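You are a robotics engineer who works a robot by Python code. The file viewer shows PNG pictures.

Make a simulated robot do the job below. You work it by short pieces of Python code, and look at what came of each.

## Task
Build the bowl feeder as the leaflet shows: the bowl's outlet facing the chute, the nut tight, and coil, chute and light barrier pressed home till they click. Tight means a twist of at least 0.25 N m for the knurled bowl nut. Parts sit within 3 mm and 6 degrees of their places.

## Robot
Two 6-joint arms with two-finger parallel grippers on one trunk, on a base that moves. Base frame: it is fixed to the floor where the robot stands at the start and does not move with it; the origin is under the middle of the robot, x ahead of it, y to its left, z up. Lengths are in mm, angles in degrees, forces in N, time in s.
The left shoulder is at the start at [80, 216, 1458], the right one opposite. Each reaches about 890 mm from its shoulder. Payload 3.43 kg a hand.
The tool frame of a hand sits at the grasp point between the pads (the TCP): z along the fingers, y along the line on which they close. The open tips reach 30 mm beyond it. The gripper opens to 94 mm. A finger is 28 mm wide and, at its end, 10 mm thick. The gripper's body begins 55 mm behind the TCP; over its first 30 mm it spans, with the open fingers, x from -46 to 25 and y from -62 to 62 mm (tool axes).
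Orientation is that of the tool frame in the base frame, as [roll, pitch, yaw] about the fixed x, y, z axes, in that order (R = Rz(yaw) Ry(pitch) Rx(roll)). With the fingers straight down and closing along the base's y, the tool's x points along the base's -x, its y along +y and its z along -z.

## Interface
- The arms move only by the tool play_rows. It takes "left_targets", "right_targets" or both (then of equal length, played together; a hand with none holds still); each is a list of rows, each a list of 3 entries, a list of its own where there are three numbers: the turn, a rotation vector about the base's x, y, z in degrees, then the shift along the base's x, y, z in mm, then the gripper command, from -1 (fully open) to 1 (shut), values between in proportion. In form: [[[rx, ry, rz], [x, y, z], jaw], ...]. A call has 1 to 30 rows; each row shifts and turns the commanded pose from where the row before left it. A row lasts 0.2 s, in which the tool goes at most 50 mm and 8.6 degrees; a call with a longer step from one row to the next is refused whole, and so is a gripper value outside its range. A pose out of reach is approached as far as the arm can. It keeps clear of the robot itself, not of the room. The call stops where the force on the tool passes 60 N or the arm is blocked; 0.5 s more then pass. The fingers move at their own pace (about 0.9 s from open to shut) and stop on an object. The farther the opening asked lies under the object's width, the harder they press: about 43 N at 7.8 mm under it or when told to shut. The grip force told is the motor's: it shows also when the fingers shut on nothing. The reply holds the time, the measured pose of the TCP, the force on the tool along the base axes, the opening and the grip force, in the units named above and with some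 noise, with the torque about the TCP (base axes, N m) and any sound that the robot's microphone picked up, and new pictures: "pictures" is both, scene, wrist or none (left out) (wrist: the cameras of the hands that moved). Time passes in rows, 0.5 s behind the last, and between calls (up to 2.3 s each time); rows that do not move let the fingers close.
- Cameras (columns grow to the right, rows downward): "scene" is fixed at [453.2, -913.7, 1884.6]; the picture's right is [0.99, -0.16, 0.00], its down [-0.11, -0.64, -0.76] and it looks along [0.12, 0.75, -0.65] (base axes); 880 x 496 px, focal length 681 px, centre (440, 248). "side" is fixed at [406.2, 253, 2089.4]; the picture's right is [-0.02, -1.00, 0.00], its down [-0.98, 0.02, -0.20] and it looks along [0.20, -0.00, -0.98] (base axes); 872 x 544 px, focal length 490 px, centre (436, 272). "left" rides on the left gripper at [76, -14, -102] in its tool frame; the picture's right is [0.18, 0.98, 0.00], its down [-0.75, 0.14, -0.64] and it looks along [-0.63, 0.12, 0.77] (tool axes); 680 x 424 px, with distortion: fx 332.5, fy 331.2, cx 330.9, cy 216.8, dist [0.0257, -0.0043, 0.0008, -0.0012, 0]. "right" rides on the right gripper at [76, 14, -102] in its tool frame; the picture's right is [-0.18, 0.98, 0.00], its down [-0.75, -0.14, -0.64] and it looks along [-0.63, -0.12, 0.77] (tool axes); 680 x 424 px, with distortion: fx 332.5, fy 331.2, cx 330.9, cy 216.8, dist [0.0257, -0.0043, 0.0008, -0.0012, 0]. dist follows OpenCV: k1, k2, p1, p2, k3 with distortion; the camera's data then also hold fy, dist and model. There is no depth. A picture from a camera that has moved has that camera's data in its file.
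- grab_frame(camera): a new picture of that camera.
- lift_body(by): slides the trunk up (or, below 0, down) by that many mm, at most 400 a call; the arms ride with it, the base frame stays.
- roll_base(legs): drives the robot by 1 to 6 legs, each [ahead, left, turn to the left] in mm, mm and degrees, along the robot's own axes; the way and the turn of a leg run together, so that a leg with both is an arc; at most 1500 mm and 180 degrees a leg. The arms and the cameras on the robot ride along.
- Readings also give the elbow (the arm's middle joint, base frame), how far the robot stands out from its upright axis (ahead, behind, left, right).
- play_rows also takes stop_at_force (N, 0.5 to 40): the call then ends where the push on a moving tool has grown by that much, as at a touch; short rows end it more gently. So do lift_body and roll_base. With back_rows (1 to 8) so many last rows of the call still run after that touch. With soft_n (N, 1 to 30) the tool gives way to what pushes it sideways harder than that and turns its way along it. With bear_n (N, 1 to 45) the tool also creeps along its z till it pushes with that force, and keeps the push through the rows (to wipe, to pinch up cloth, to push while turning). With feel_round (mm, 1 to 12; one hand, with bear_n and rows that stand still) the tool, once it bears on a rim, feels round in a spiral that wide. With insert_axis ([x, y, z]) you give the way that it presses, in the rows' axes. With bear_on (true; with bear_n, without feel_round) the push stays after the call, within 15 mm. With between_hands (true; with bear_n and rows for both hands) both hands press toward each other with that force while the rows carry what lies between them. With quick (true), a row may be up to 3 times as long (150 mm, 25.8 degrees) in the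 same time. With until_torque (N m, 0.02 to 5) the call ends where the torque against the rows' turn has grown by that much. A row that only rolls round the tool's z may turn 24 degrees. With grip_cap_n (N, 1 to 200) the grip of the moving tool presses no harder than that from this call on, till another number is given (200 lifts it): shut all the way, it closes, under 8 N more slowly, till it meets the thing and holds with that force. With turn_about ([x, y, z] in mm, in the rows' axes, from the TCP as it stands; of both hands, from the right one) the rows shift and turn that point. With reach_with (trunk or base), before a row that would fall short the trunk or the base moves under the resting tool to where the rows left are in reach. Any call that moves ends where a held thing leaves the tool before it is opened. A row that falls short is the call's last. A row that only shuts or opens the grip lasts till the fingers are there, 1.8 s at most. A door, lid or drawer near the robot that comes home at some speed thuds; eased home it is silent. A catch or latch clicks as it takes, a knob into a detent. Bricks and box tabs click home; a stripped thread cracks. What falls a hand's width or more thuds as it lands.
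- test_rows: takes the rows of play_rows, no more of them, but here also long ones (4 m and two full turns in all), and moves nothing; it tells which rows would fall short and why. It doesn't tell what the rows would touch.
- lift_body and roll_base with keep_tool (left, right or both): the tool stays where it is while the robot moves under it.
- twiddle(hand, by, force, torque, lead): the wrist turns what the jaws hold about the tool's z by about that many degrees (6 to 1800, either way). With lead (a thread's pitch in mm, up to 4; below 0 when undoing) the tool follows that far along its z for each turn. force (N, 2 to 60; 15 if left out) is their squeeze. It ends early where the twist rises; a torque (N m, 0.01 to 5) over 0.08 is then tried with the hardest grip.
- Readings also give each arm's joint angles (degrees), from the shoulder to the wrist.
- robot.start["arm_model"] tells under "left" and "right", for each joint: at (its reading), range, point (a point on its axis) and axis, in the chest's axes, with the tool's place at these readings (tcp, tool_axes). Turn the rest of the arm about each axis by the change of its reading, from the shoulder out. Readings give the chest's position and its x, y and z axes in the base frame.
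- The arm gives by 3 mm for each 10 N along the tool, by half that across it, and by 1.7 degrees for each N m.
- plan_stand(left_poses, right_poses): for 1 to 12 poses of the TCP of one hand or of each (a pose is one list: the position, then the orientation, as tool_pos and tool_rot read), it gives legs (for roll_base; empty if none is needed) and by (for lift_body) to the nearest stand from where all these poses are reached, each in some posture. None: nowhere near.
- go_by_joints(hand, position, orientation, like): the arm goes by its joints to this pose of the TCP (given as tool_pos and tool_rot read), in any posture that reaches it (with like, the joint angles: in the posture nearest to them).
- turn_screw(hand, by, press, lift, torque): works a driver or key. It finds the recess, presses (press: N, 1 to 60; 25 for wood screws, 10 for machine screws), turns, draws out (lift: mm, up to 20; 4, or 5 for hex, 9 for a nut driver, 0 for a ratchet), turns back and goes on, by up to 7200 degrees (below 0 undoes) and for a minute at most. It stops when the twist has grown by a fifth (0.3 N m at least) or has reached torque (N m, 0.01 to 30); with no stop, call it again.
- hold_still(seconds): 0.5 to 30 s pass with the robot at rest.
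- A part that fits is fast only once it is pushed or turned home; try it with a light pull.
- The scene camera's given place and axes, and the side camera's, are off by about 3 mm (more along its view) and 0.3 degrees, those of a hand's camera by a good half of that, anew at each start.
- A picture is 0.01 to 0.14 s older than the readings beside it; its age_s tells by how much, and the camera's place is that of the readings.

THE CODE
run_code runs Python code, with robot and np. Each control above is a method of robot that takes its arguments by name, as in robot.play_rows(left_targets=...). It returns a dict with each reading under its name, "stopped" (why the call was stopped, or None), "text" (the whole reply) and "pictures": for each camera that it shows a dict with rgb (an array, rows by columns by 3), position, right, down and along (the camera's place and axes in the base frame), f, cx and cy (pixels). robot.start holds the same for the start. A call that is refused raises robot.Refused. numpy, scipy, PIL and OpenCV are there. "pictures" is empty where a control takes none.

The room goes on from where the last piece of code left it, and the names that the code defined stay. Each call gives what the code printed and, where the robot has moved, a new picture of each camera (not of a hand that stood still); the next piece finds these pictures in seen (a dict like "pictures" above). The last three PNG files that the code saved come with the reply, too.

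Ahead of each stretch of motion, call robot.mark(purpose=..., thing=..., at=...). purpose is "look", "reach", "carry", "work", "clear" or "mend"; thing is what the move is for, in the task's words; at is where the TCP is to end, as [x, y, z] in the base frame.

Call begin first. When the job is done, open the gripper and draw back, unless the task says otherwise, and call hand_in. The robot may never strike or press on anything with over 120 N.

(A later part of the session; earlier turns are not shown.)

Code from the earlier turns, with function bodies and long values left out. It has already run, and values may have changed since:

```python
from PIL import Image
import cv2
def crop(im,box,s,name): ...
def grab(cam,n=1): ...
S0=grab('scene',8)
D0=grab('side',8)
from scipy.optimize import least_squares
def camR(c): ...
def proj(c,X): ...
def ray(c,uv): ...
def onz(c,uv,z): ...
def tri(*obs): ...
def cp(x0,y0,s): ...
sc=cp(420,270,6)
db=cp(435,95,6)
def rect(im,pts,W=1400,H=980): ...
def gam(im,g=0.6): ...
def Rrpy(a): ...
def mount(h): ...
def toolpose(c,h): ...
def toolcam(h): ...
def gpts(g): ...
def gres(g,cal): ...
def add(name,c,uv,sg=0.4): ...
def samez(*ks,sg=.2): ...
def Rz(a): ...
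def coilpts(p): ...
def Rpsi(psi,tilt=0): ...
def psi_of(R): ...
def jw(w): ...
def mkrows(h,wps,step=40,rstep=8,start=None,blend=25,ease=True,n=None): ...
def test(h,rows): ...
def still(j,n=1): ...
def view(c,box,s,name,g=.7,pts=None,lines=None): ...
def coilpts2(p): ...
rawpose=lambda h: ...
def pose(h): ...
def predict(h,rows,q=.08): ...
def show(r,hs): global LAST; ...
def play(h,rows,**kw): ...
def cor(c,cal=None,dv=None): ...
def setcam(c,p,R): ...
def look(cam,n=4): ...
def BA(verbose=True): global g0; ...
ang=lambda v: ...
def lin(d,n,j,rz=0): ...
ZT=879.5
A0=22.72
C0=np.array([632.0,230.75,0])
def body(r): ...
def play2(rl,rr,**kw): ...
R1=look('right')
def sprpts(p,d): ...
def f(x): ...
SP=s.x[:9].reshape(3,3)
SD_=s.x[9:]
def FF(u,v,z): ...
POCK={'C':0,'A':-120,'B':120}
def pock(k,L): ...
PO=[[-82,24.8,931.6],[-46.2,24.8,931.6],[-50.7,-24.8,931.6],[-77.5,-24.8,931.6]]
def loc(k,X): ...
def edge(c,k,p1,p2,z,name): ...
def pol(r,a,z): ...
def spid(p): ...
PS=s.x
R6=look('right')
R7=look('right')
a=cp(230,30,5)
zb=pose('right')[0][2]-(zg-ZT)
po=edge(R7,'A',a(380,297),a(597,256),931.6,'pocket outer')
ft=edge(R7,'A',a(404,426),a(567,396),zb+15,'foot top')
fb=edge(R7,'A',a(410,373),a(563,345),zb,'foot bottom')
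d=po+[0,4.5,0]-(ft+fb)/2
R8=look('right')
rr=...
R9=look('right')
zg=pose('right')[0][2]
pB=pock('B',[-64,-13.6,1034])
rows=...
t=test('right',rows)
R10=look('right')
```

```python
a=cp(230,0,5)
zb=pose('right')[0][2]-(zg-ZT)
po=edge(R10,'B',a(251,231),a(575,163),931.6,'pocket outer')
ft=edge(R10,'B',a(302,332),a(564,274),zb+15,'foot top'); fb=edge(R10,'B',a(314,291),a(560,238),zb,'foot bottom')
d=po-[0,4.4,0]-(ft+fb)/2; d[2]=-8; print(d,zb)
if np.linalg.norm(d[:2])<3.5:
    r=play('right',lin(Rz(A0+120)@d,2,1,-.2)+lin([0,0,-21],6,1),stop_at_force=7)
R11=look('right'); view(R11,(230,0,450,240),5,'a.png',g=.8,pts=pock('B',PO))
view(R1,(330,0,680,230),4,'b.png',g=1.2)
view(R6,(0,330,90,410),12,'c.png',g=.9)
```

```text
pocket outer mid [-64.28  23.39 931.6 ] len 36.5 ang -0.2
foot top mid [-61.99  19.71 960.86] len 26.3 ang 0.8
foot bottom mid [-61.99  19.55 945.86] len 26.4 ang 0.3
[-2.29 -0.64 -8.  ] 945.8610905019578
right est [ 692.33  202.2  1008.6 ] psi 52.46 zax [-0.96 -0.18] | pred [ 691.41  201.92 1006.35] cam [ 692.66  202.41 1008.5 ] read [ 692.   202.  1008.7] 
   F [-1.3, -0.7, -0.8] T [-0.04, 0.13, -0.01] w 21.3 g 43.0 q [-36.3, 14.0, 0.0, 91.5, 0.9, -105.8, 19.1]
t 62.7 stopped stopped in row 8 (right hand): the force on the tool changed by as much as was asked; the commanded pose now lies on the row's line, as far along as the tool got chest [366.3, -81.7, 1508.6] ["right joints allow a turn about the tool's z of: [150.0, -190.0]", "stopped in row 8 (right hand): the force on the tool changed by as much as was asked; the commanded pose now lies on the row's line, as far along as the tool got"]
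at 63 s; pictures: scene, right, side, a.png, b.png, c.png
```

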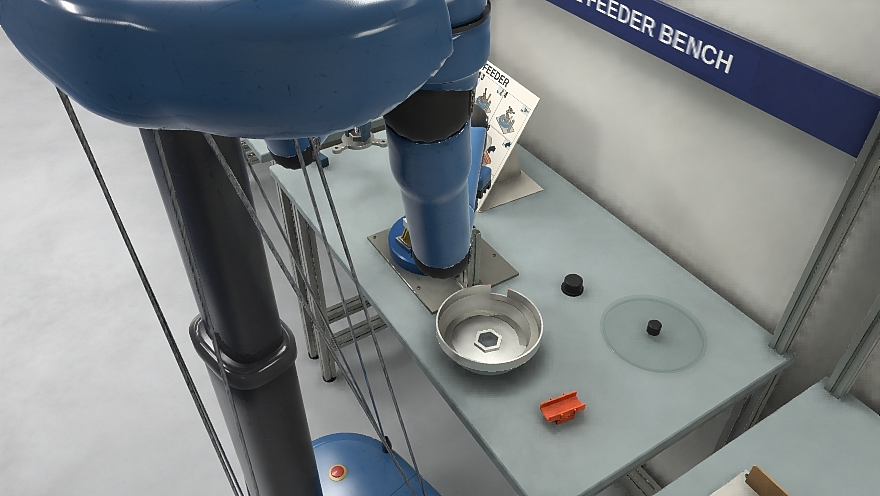

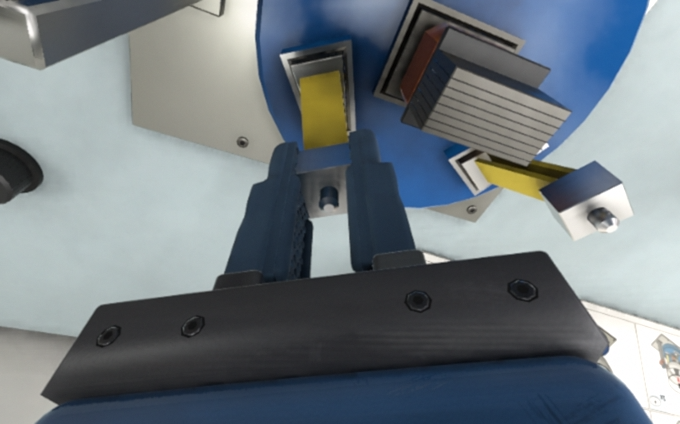

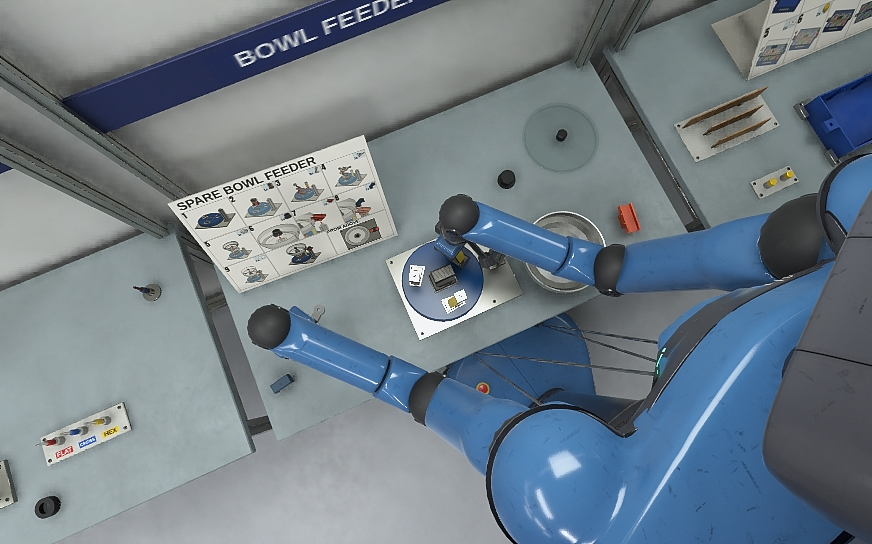

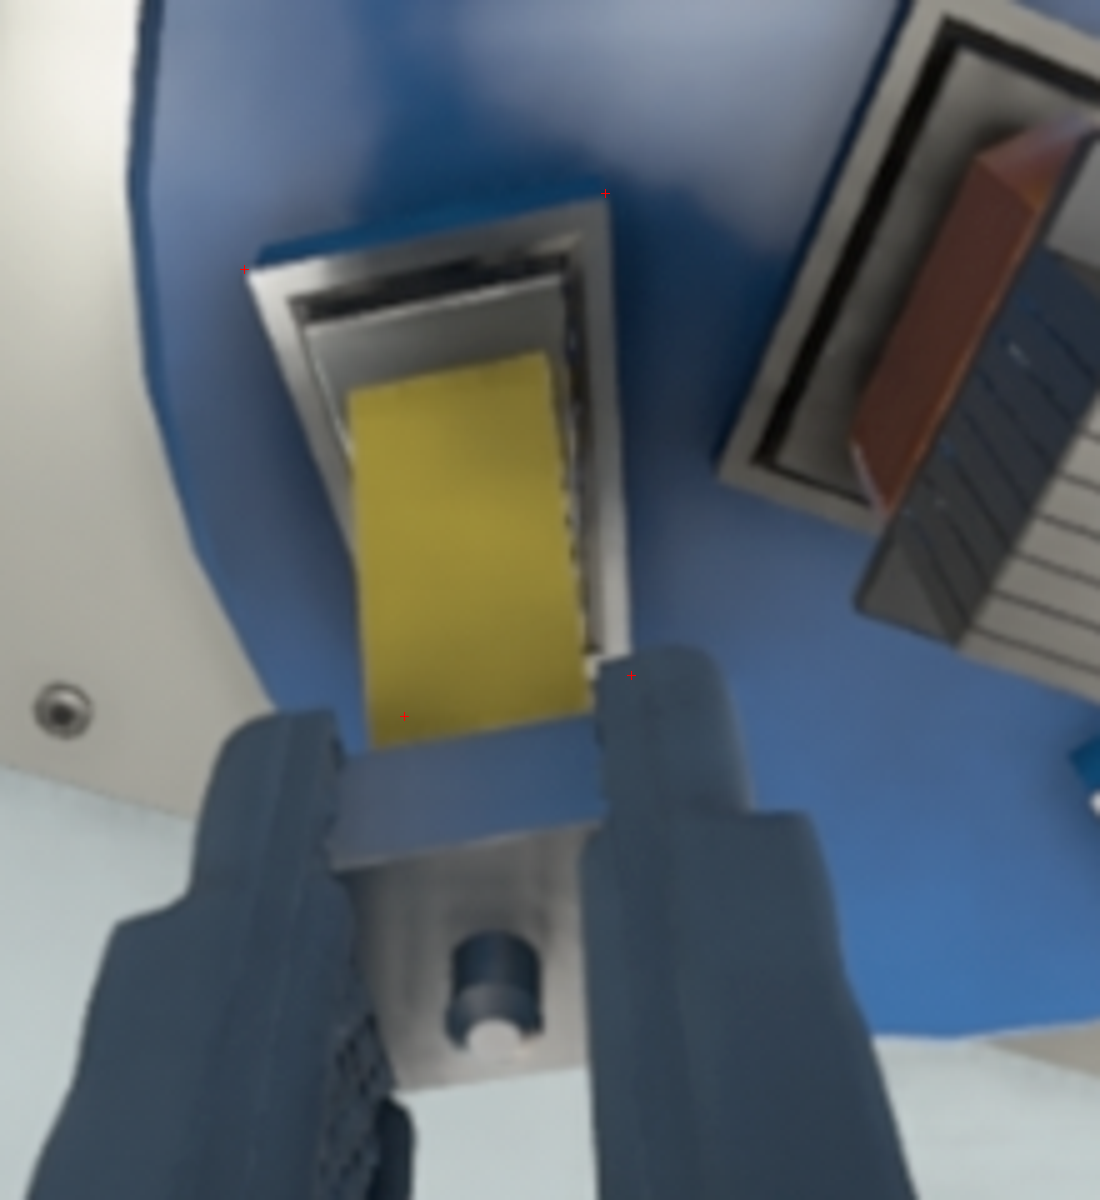

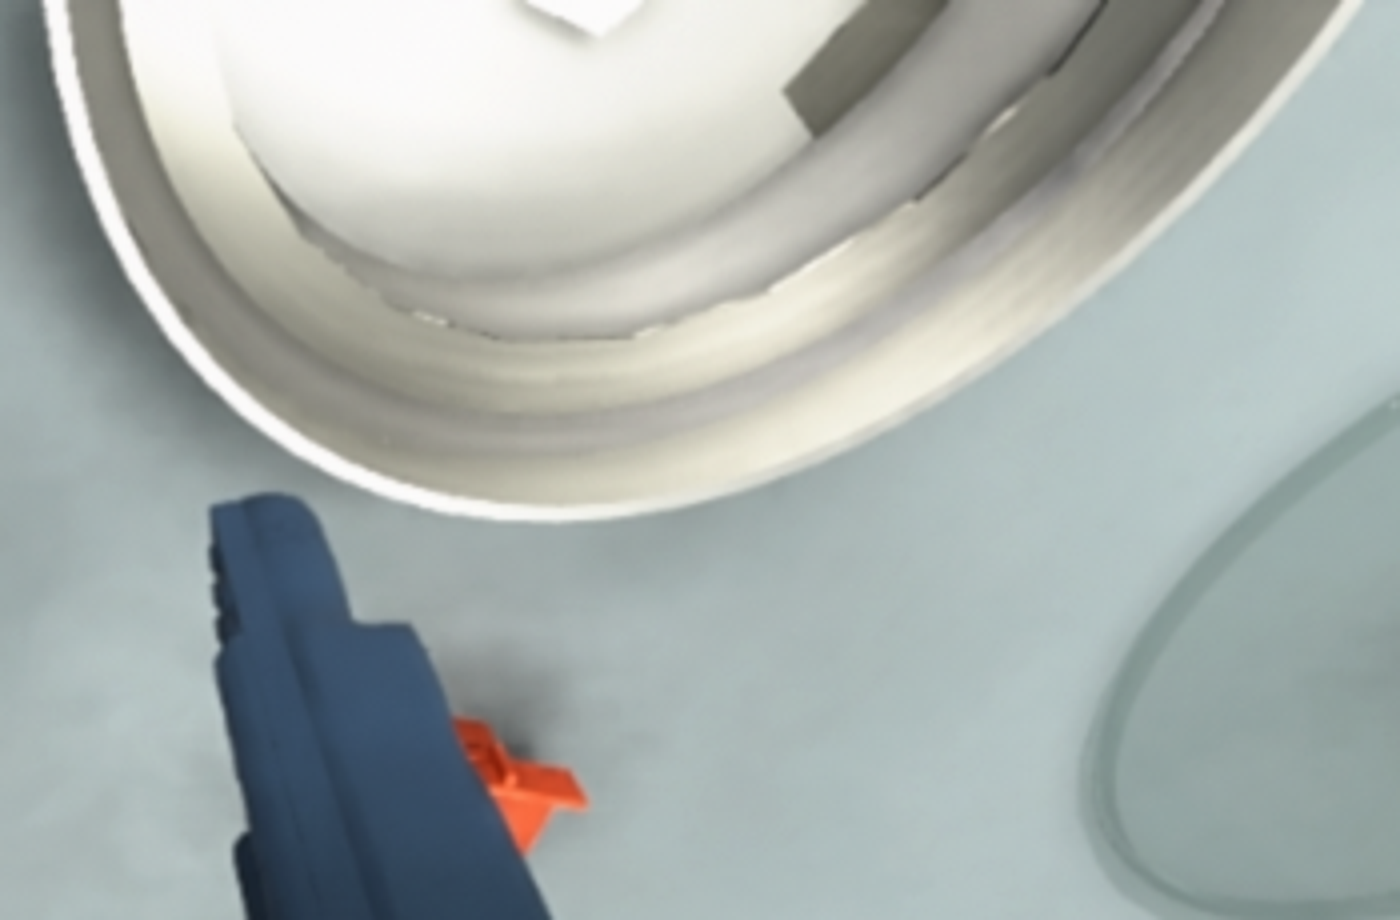

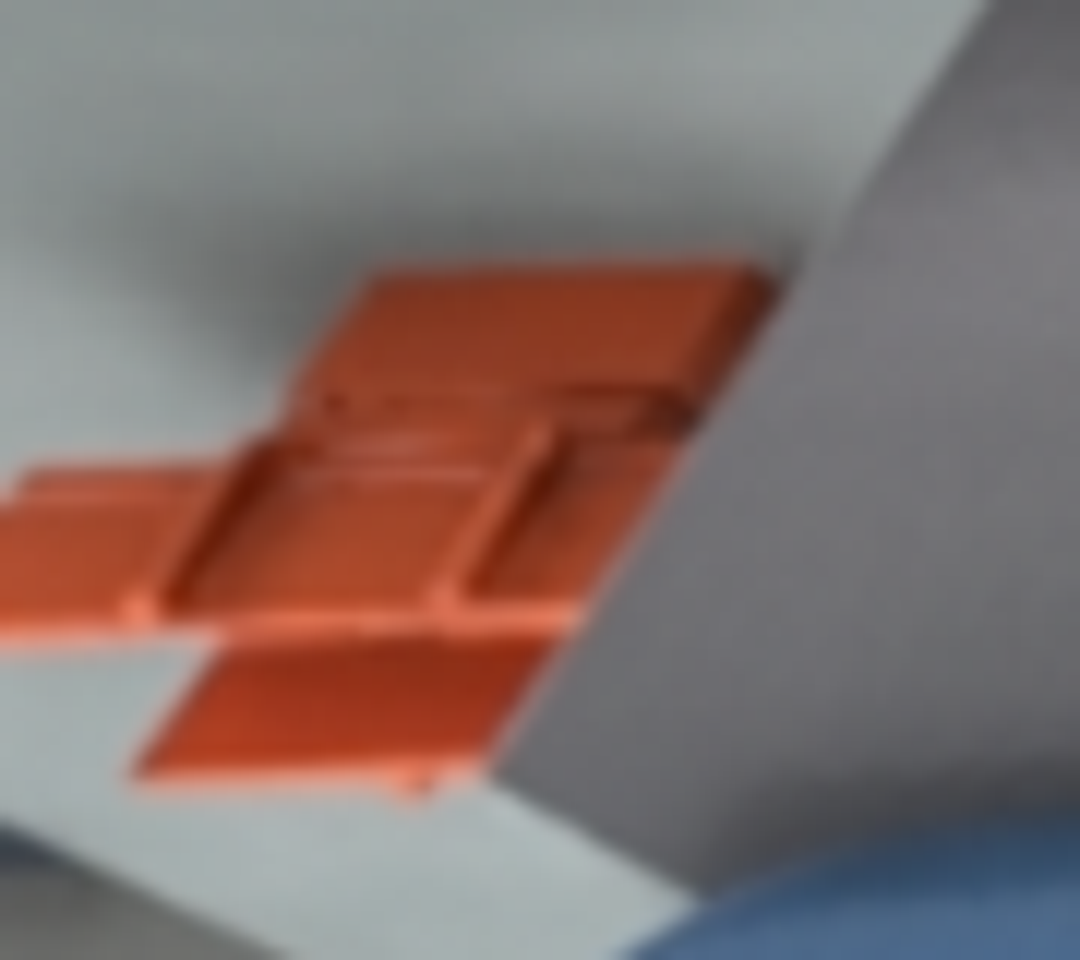

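```python
robot.mark(purpose='clear',thing='leaf spring',at=[692,202,1055])
play('right',still(jw(33))+lin([0,0,10],1,jw(33))+lin([0,0,36],2,jw(33)))
robot.mark(purpose='carry',thing='spider',at=[632,231,1041])
body(robot.roll_base(legs=[[-134,-40,6.9]],keep_tool='both'))
R12=look('right'); L11=look('left'); D3=look('side'); S3=look('scene')
view(R12,(0,0,680,424),2,'a.png')
```

```text
right est [ 692.01  201.98 1054.52] psi 52.52 zax [-0.3  -0.16] | pred [ 692.33  202.2  1054.6 ] cam [ 692.02  201.56 1054.35] read [ 692.   202.4 1054.7] 
   F [0.3, 0.6, 0.1] T [-0.01, 0.01, -0.02] w 33.2 g 0.0 q [-36.6, 15.3, 0.0, 97.9, 0.3, -113.4, 19.3]
t 64.3 stopped None chest [366.5, -81.9, 1508.6] ["right joints allow a turn about the tool's z of: [150.0, -190.0]"]
left est [ 496.52  538.12 1029.26] psi 52.55 zax [0.23 0.17] | pred [ 495.1   537.67 1028.73] cam [ 495.74  537.35 1029.03] read [ 497.3  538.9 1029.5] 
   F [0.4, 0.2, -2.4] T [-0.03, 0.0, 0.0] w 35.4 g 43.2 q [18.8, 44.8, 0.0, 44.3, 0.1, -88.8, -8.2]
right est [ 692.76  201.08 1054.24] psi 52.68 zax [-0.08 -0.06] | pred [ 692.01  201.98 1054.52] cam [ 693.12  201.17 1054.67] read [ 692.4  201.  1053.8] 
   F [0.4, -0.7, 0.4] T [0.01, 0.0, -0.01] w 33.2 g 0.1 q [-26.3, 32.9, 0.0, 70.1, 0.1, -103.1, 15.5]
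t 68.0 stopped None chest [287.2, -198.5, 1506.8] []
[289.0, -196.6, 42.0] [-840.0, 0.0] [337.3, 261.8, 1278.0] [576.1, -92.0, 1225.7]
at 68 s; pictures: scene, right, side, a.png
```

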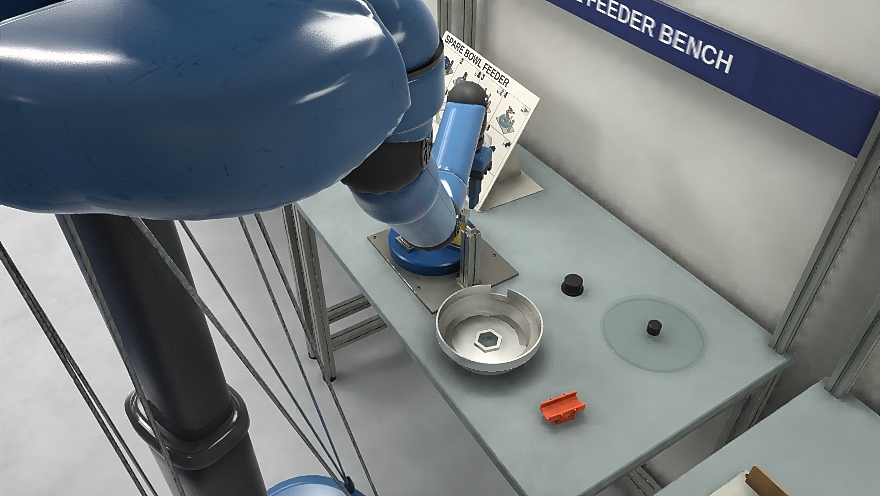

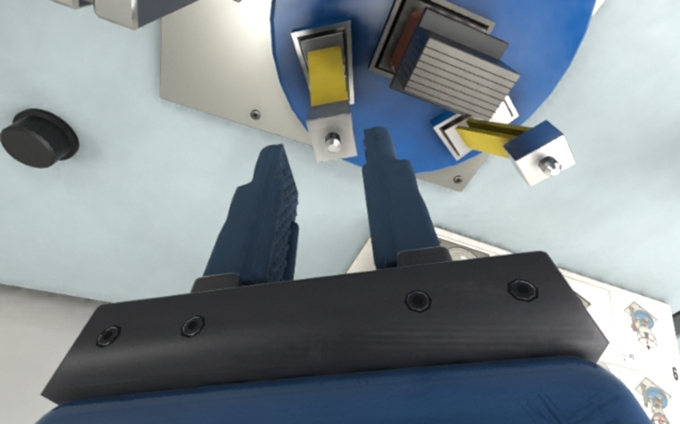

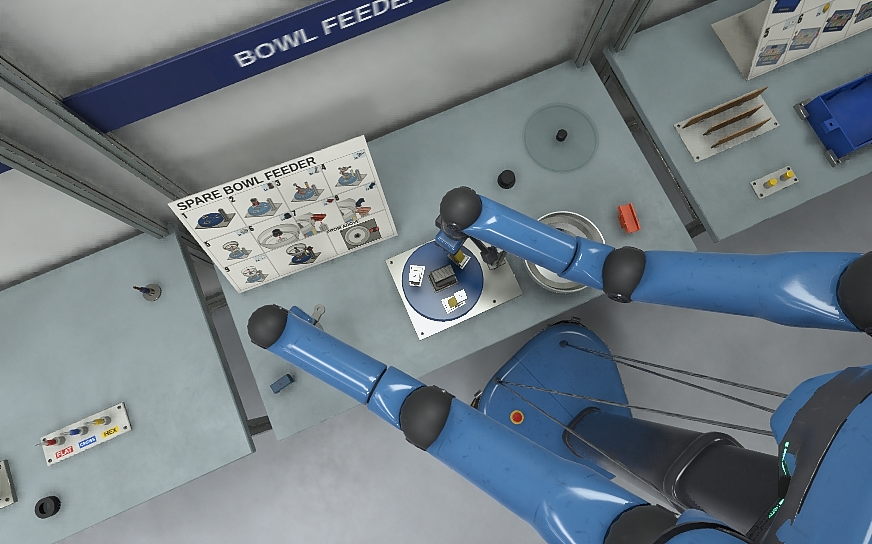

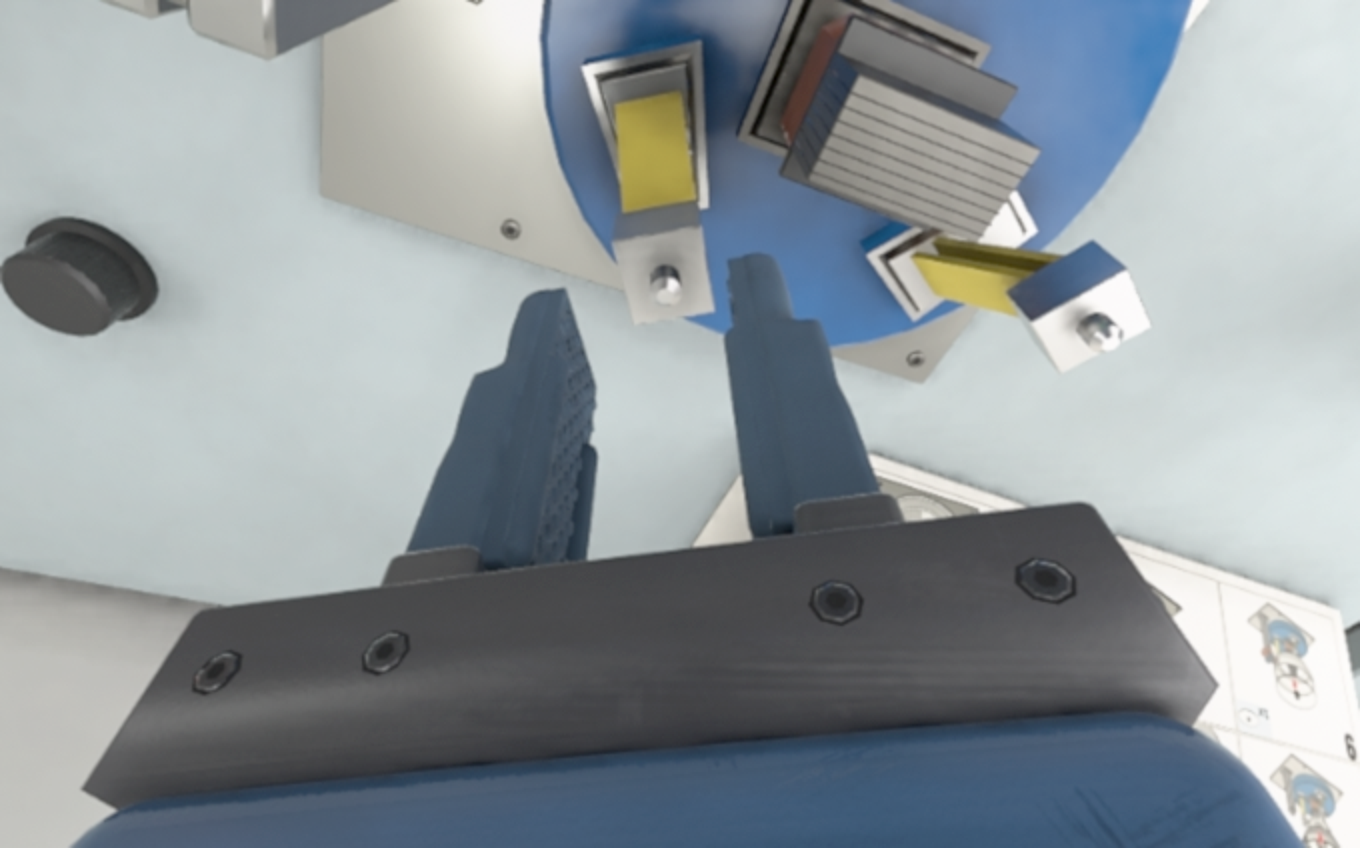

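```python
from scipy.ndimage import map_coordinates, gaussian_filter
def circ(c,R,a): a=np.radians(a); return np.c_[c[0]+R*np.cos(a),c[1]+R*np.sin(a),np.full(len(a),c[2])]
def ortho(c,ctr,z,half,s,yaw=0):
    """top view at height z; up = direction yaw"""
    g=(np.arange(int(2*half*s))+.5)/s-half; V,U=np.meshgrid(-g,-g)
    X=np.stack([U,V,0*U],-1)@Rz(yaw).T+[ctr[0],ctr[1],z]; uv=proj(cor(c),X)-.5
    return cv2.remap(c['rgb'],uv[...,0].astype(np.float32),uv[...,1].astype(np.float32),cv2.INTER_CUBIC)
def unortho(ctr,z,half,s,yaw=0): return lambda X,Y: Rz(yaw)@np.array([half-Y/s,half-X/s,0])+[ctr[0],ctr[1],z]
b1=cp(330,0,4)
rim=[(S0,[sc(*q) for q in[(103,300),(165,165),(300,101),(660,185),(734,320),(660,478),(440,557),(200,490),(118,385)]]),
     (D0,[db(*q) for q in[(775,700),(950,768),(1027,945),(960,1110),(785,1180),(610,1110),(533,945),(640,740)]]),
     (R1,[b1(*q) for q in[(60,10),(115,240),(260,420),(560,513),(900,415),(1200,180)]])]
def f(p): return np.concatenate([[np.linalg.norm(onz(cor(c),q,p[2])[:2]-p[:2])-p[3] for q in l] for c,l in rim])
s=least_squares(f,[691,-64,940,101]); PB_=s.x; print('rim',s.x,s.fun)
view(L11,(140,0,520,290),3.6,'a.png',g=1)
Image.fromarray(np.hstack([ortho(c,PB_,895,40,8) for c in (S3,D0)])).save('b.png')
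```

```text
rim [690.15 -64.06 944.77  98.66] [-1.62  1.   -0.25 -0.28  0.43 -1.17 -0.03  1.21 -1.1   0.26  2.19 -0.05 -0.87  0.39  1.78  0.43 -1.47 -1.29  0.58  0.45  0.2   0.05 -0.87]
at 68 s; pictures: a.png, b.png
```

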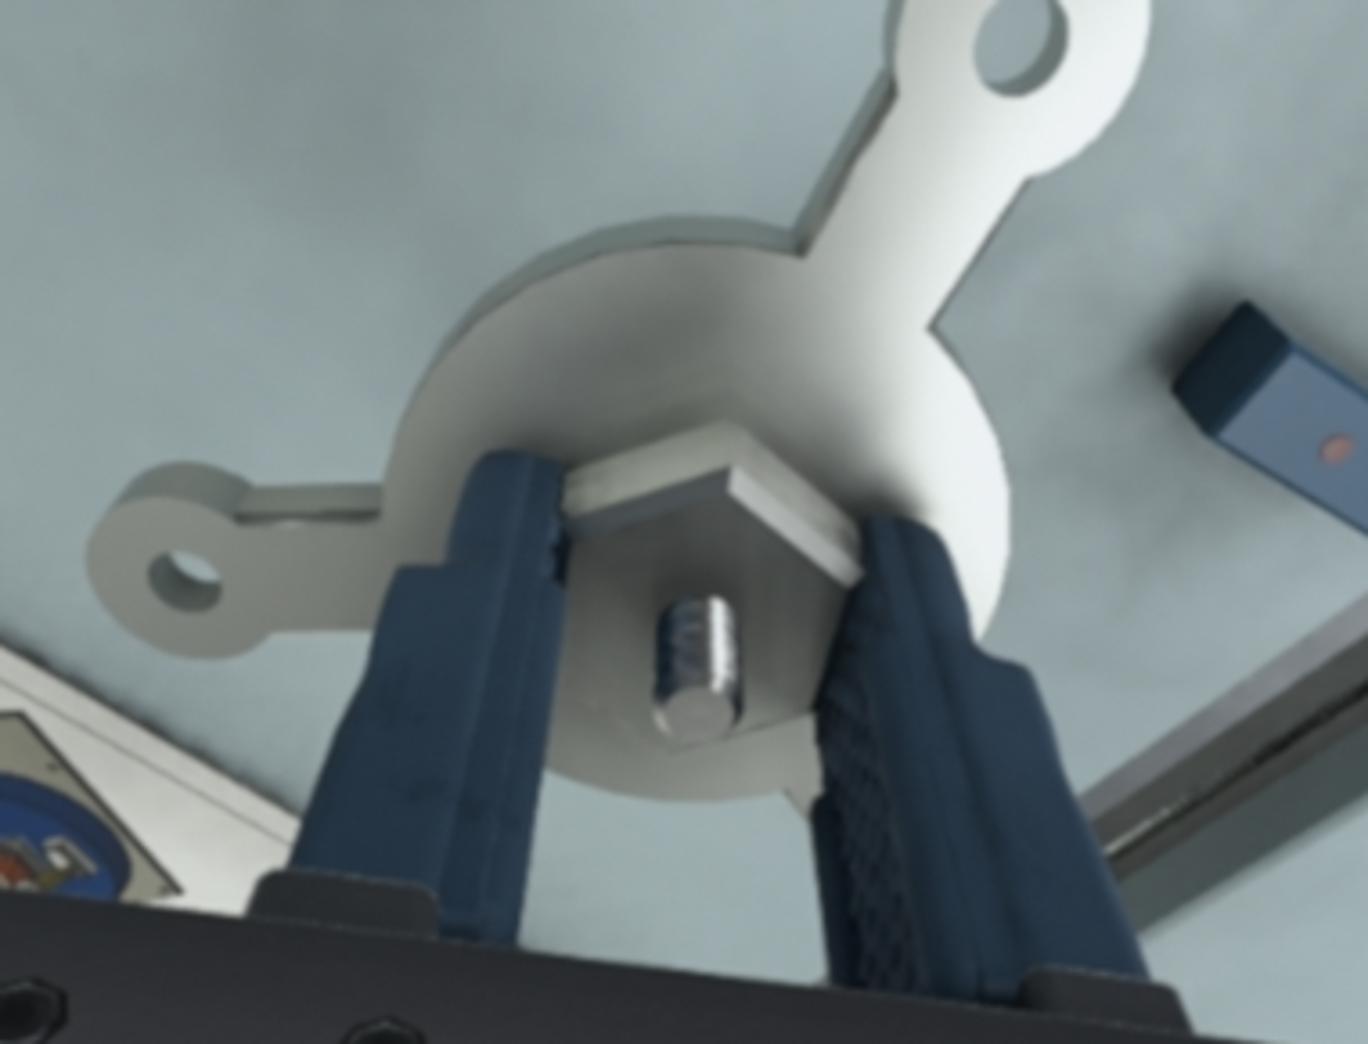

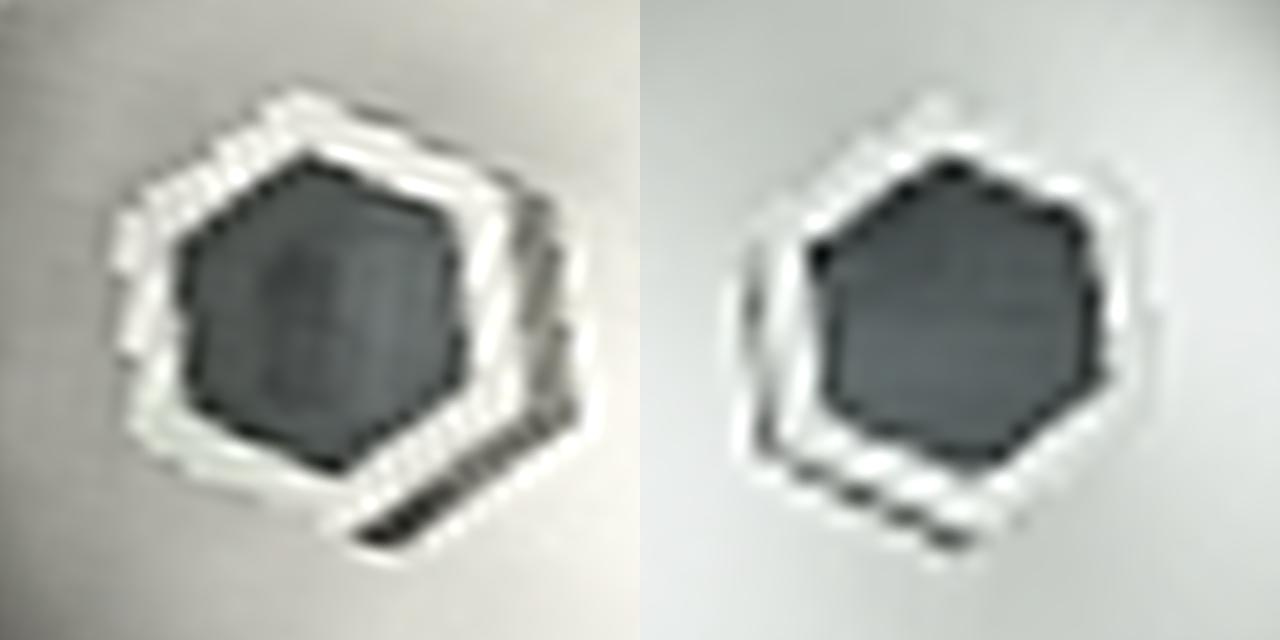

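```python
b=cp(140,0,3.6); usp=np.array([b(185,580),b(1021,41),b(728,490),b(850,588),b(695,714)])
def fitsp(c,p0):
    s=least_squares(lambda p:(proj(cor(c),spid(np.r_[p,PS[4:]])[[0,2,4,5,11]])-usp).ravel(),p0); print('spider',s.x,s.fun); return s.x
pl,Rl=pose('left'); q=fitsp(L11,[*(pl-[0,0,32]),-25]); print(pl-q[:3])
tgt=np.array([632,230.75,1058])+np.r_[(pl-q[:3])[:2],0]; psiT=psi_of(Rl)+(-25.3-q[3]); print(tgt,psiT)
BC=np.array([690.8,-64.2]); gp=np.r_[BC+pol(99,140,0)[:2],992]
rr=mkrows('right',[([660,175,1072],None,None),([610,118,1060],None,None),([612,30,1012],50,jw(26)),(gp,None,None)],n=9); rr+=still(jw(26),5)
rl=mkrows('left',[([530,460,1066],None,None),([610,280,1066],psiT,None),(tgt,None,None)],n=13); rl=still(1)+rl
t=robot.test_rows(left_targets=rl,right_targets=rr); print(t['text'])
if 'every row' in t['text'] and abs(psiT-52.5)<3:
    robot.mark(purpose='carry',thing='spider',at=[tgt[0],tgt[1],1041])
    play2(rl,rr)
L12=look('left'); R13=look('right')
view(L12,(140,0,520,290),3.6,'a.png',g=.8); view(R13,(0,0,440,300),3.2,'b.png',g=1.2)
```

```text
spider [496.46 537.78 996.68 -25.15] [-0.12  0.35  0.3   0.5  -0.02 -0.84 -0.61 -1.25  0.36  1.13]
[ 0.06  0.34 32.58]
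[ 632.06  231.09 1058.  ] 52.39868790888067
every row is in reach
left est [ 632.4   231.7  1057.51] psi 52.47 zax [0.15 0.09] | pred [ 632.06  231.09 1058.  ] cam [ 632.56  232.3  1056.66] read [ 632.7  231.9 1057.7] 
   F [0.0, -0.1, -2.1] T [0.0, -0.01, 0.0] w 35.4 g 43.3 q [-15.2, 21.9, 0.0, 88.5, 0.0, -110.2, 25.8]
right est [614.44  -1.04 991.96] psi 50.05 zax [0.06 0.05] | pred [614.96  -0.56 992.  ] cam [614.22  -2.01 991.28] read [614.   -0.7 992.6] 
   F [0.5, 1.1, -0.9] T [0.0, -0.01, -0.06] w 26.0 g 0.2 q [-25.8, -3.8, 0.0, 109.9, 0.0, -106.0, 17.6]
t 71.8 stopped None chest [287.1, -197.5, 1509.0] ["left joints allow a turn about the tool's z of: [190.0, -140.0]", "right joints allow a turn about the tool's z of: [150.0, -190.0]"]
at 72 s; pictures: scene, right, left, side, a.png, b.png
```

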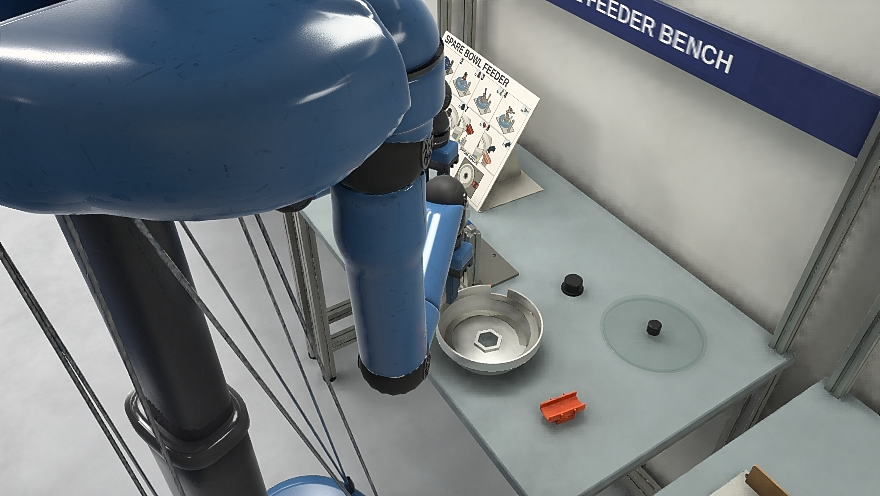

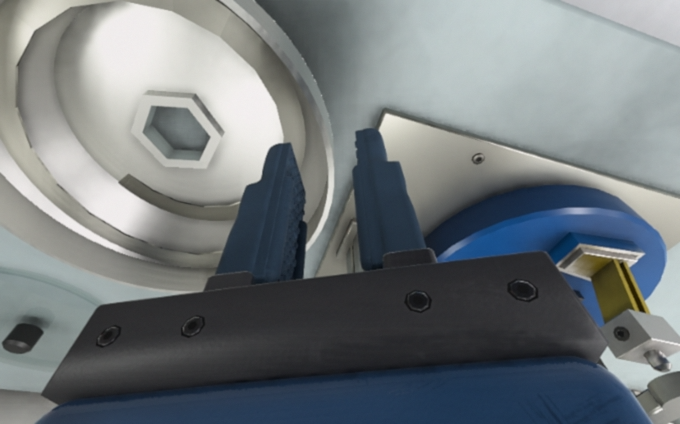

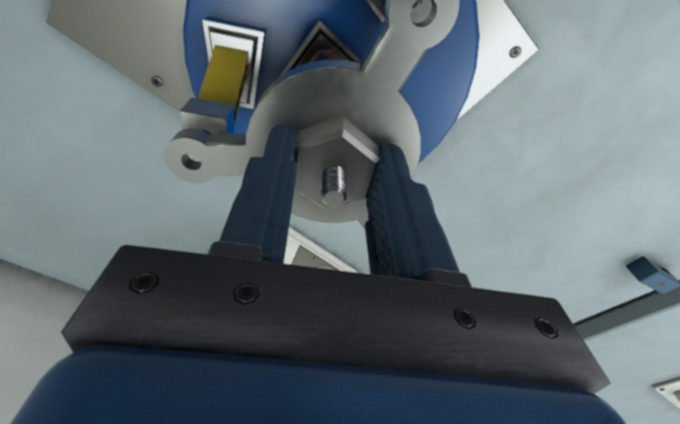

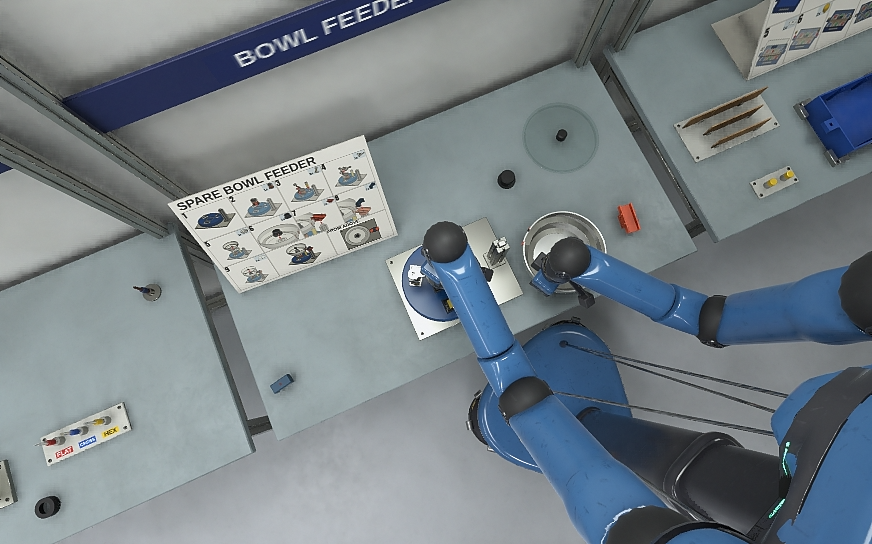

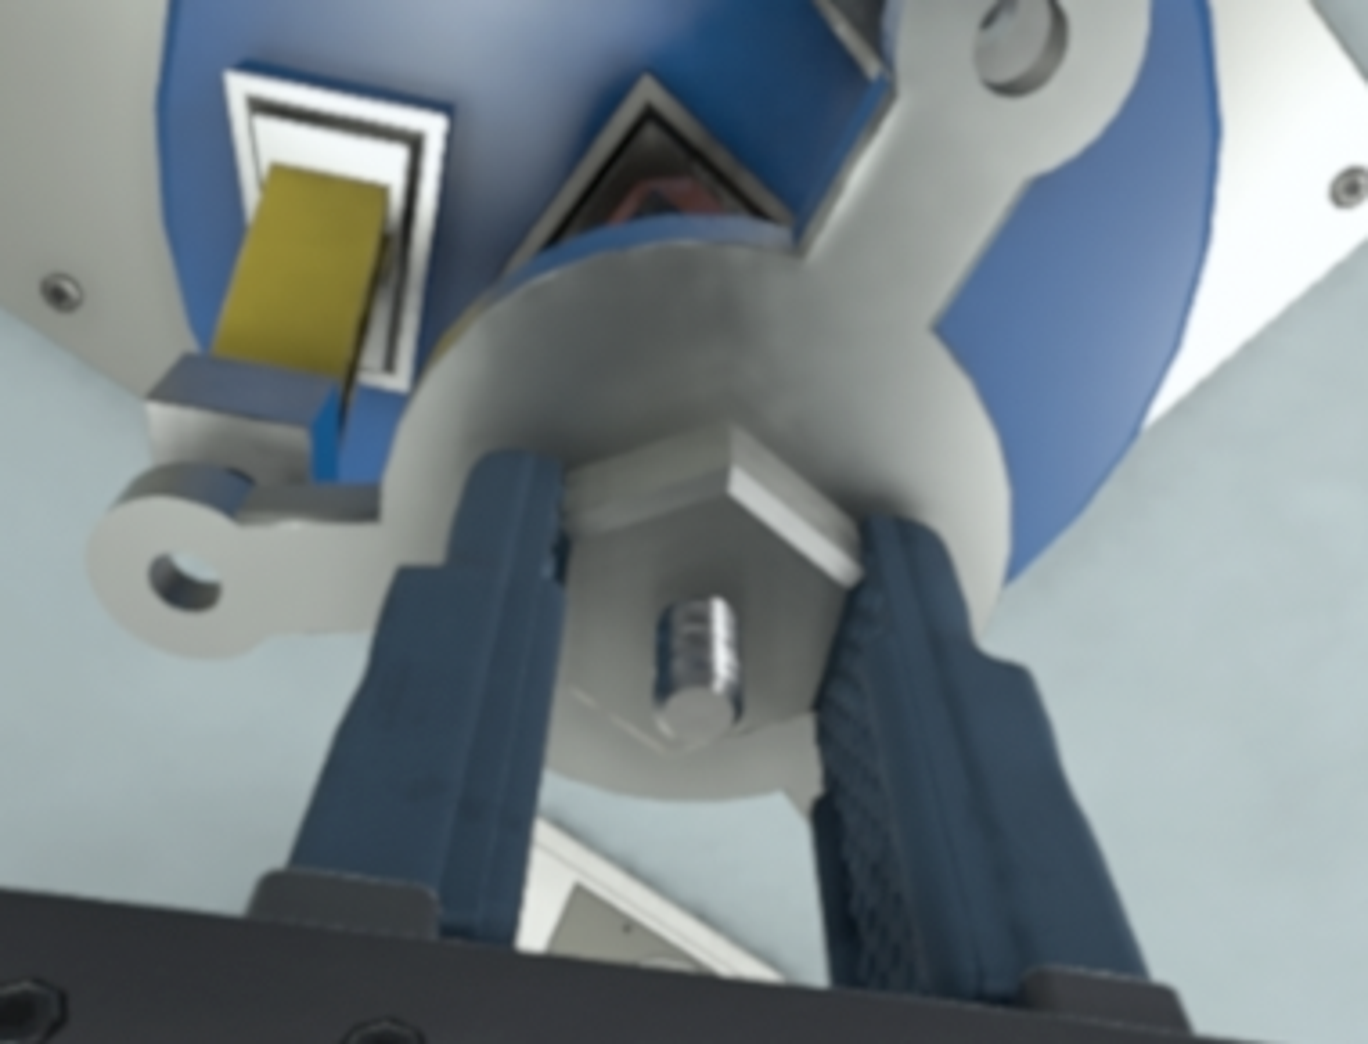

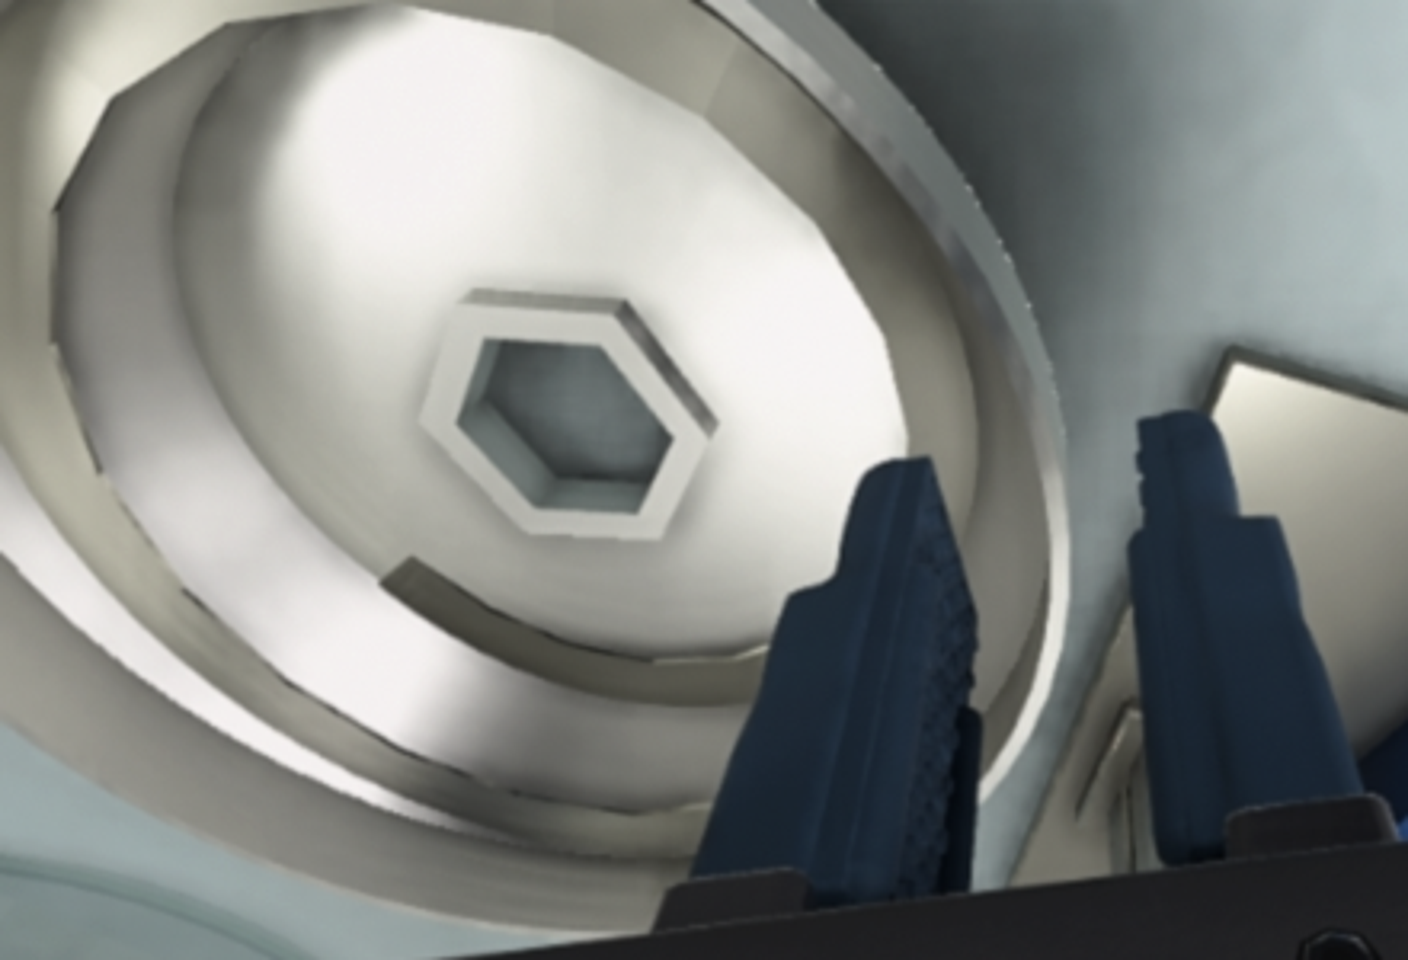

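```python
def feedfit(c,pts):
    L=np.array([p[0] for p in pts],float); U=np.array([p[1] for p in pts])
    s=least_squares(lambda p:np.r_[(proj(cor(c),L@Rz(p[3]).T+p[:3])-U).ravel(),p[2]*.5],[*C0,A0]); print('feeder',s.x,'res',s.fun); return s.x
pk=lambda k,i: Rz(POCK[k])@np.array(PO[i])
PO=[[-82,24.5,931.6],[-46.2,24.5,931.6],[-50.8,-24.5,931.6],[-77.3,-24.5,931.6]]
SCR={'far':[97,-97,888.6],'near':[-97,-97,888.6],'nl':[-97,97,888.6],'fl':[97,97,888.6]}
b=cp(140,0,3.6)
ff=feedfit(L12,[(SCR['far'],b(61,293)),(SCR['nl'],b(1351,187)),(pk('B',0),b(223,71)),(pk('B',1),b(449,116)),(pk('B',2),b(411,392)),([-24.5,-30.5,927.2],b(646,73))])
q=fitsp(L12,[632,231,1025,-25])
hm=edge(L12,'B',b(147,401),b(309,427),999,'head'); print(pock('B',hm-[0,12,0]), spid(np.r_[q,PS[4:]])[:3], onz(cor(L12),b(1003,45),1008))
view(L12,(395,0,455,45),16,'a.png',g=.8); view(R13,(580,290,680,424),8,'b.png',g=1)
```

```text
feeder [632.82 230.64   0.25  22.61] res [ 0.31  0.06  0.24  0.14  0.71 -0.15 -0.82  0.31 -0.46 -0.13  0.05 -0.22  0.12]
spider [ 632.31  231.32 1024.95  -25.26] [-0.2   0.4   0.29  0.55  0.01 -0.88 -0.59 -1.25  0.4   1.07]
head mid [-65.07  -3.02 999.  ] len 21.6 ang 0.8
[692.87 203.29 999.  ] [[ 691.5   203.4  1024.95]
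 [ 626.9   296.54 1024.95]
 [ 578.54  194.02 1024.95]] [ 577.98  197.36 1008.  ]
at 72 s; pictures: a.png, b.png
```

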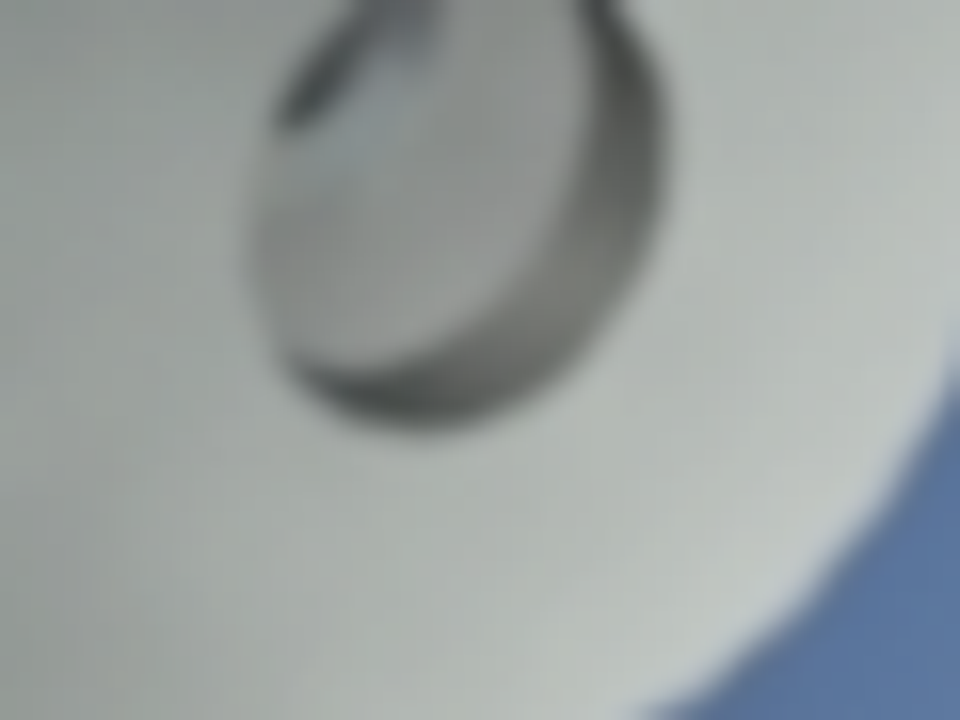

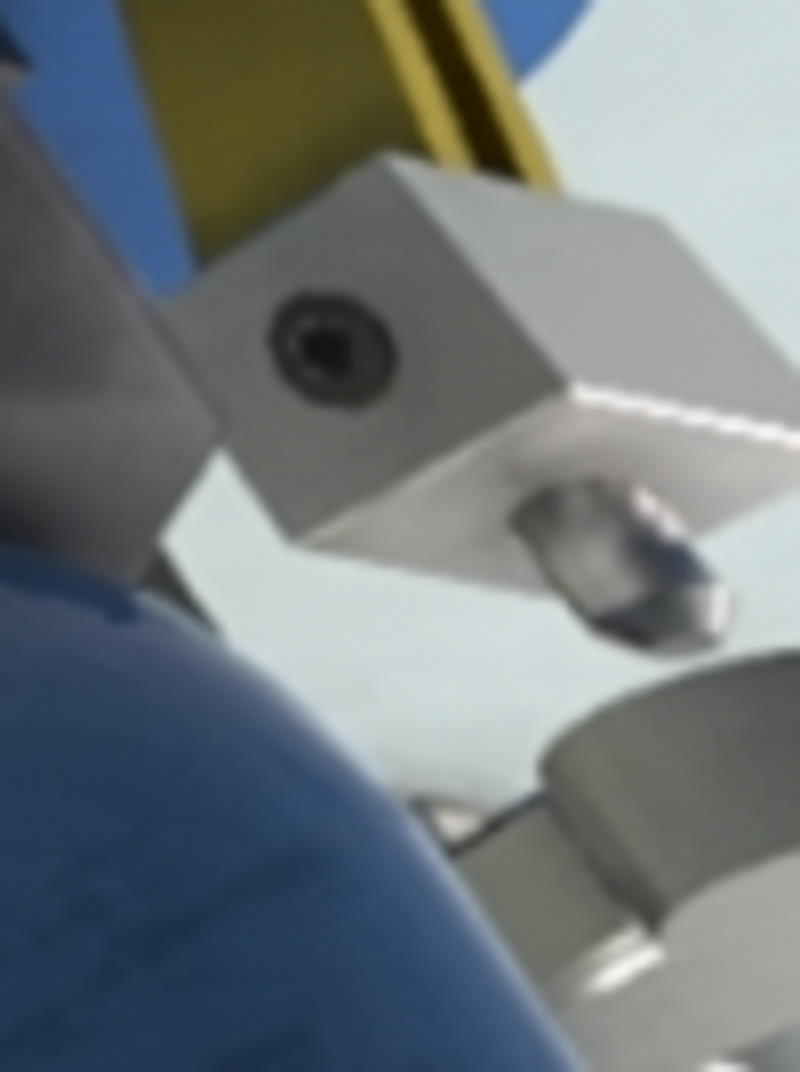

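```python
r=play('left',lin([.7,-.5,-3],1,1)+lin([0,0,-16],6,1),stop_at_force=10)
L13=look('left'); R14=look('right')
view(L13,(140,0,520,290),3.6,'a.png',g=.8); view(R14,(580,290,680,424),8,'b.png',g=1)
```

```text
left est [ 632.52  232.01 1042.61] psi 52.55 zax [-0.12  0.14] | pred [ 633.1   231.2  1038.51] cam [ 632.14  231.82 1042.94] read [ 632.9  232.2 1042.3] 
   F [-0.9, -0.7, 7.0] T [-0.07, 0.27, 0.0] w 35.4 g 42.7 q [-15.3, 21.7, 0.0, 86.1, -0.2, -107.8, 26.0]
t 73.6 stopped None chest [285.9, -199.4, 1508.0] ["left joints allow a turn about the tool's z of: [190.0, -140.0]"]
at 74 s; pictures: scene, left, side, a.png, b.png
```

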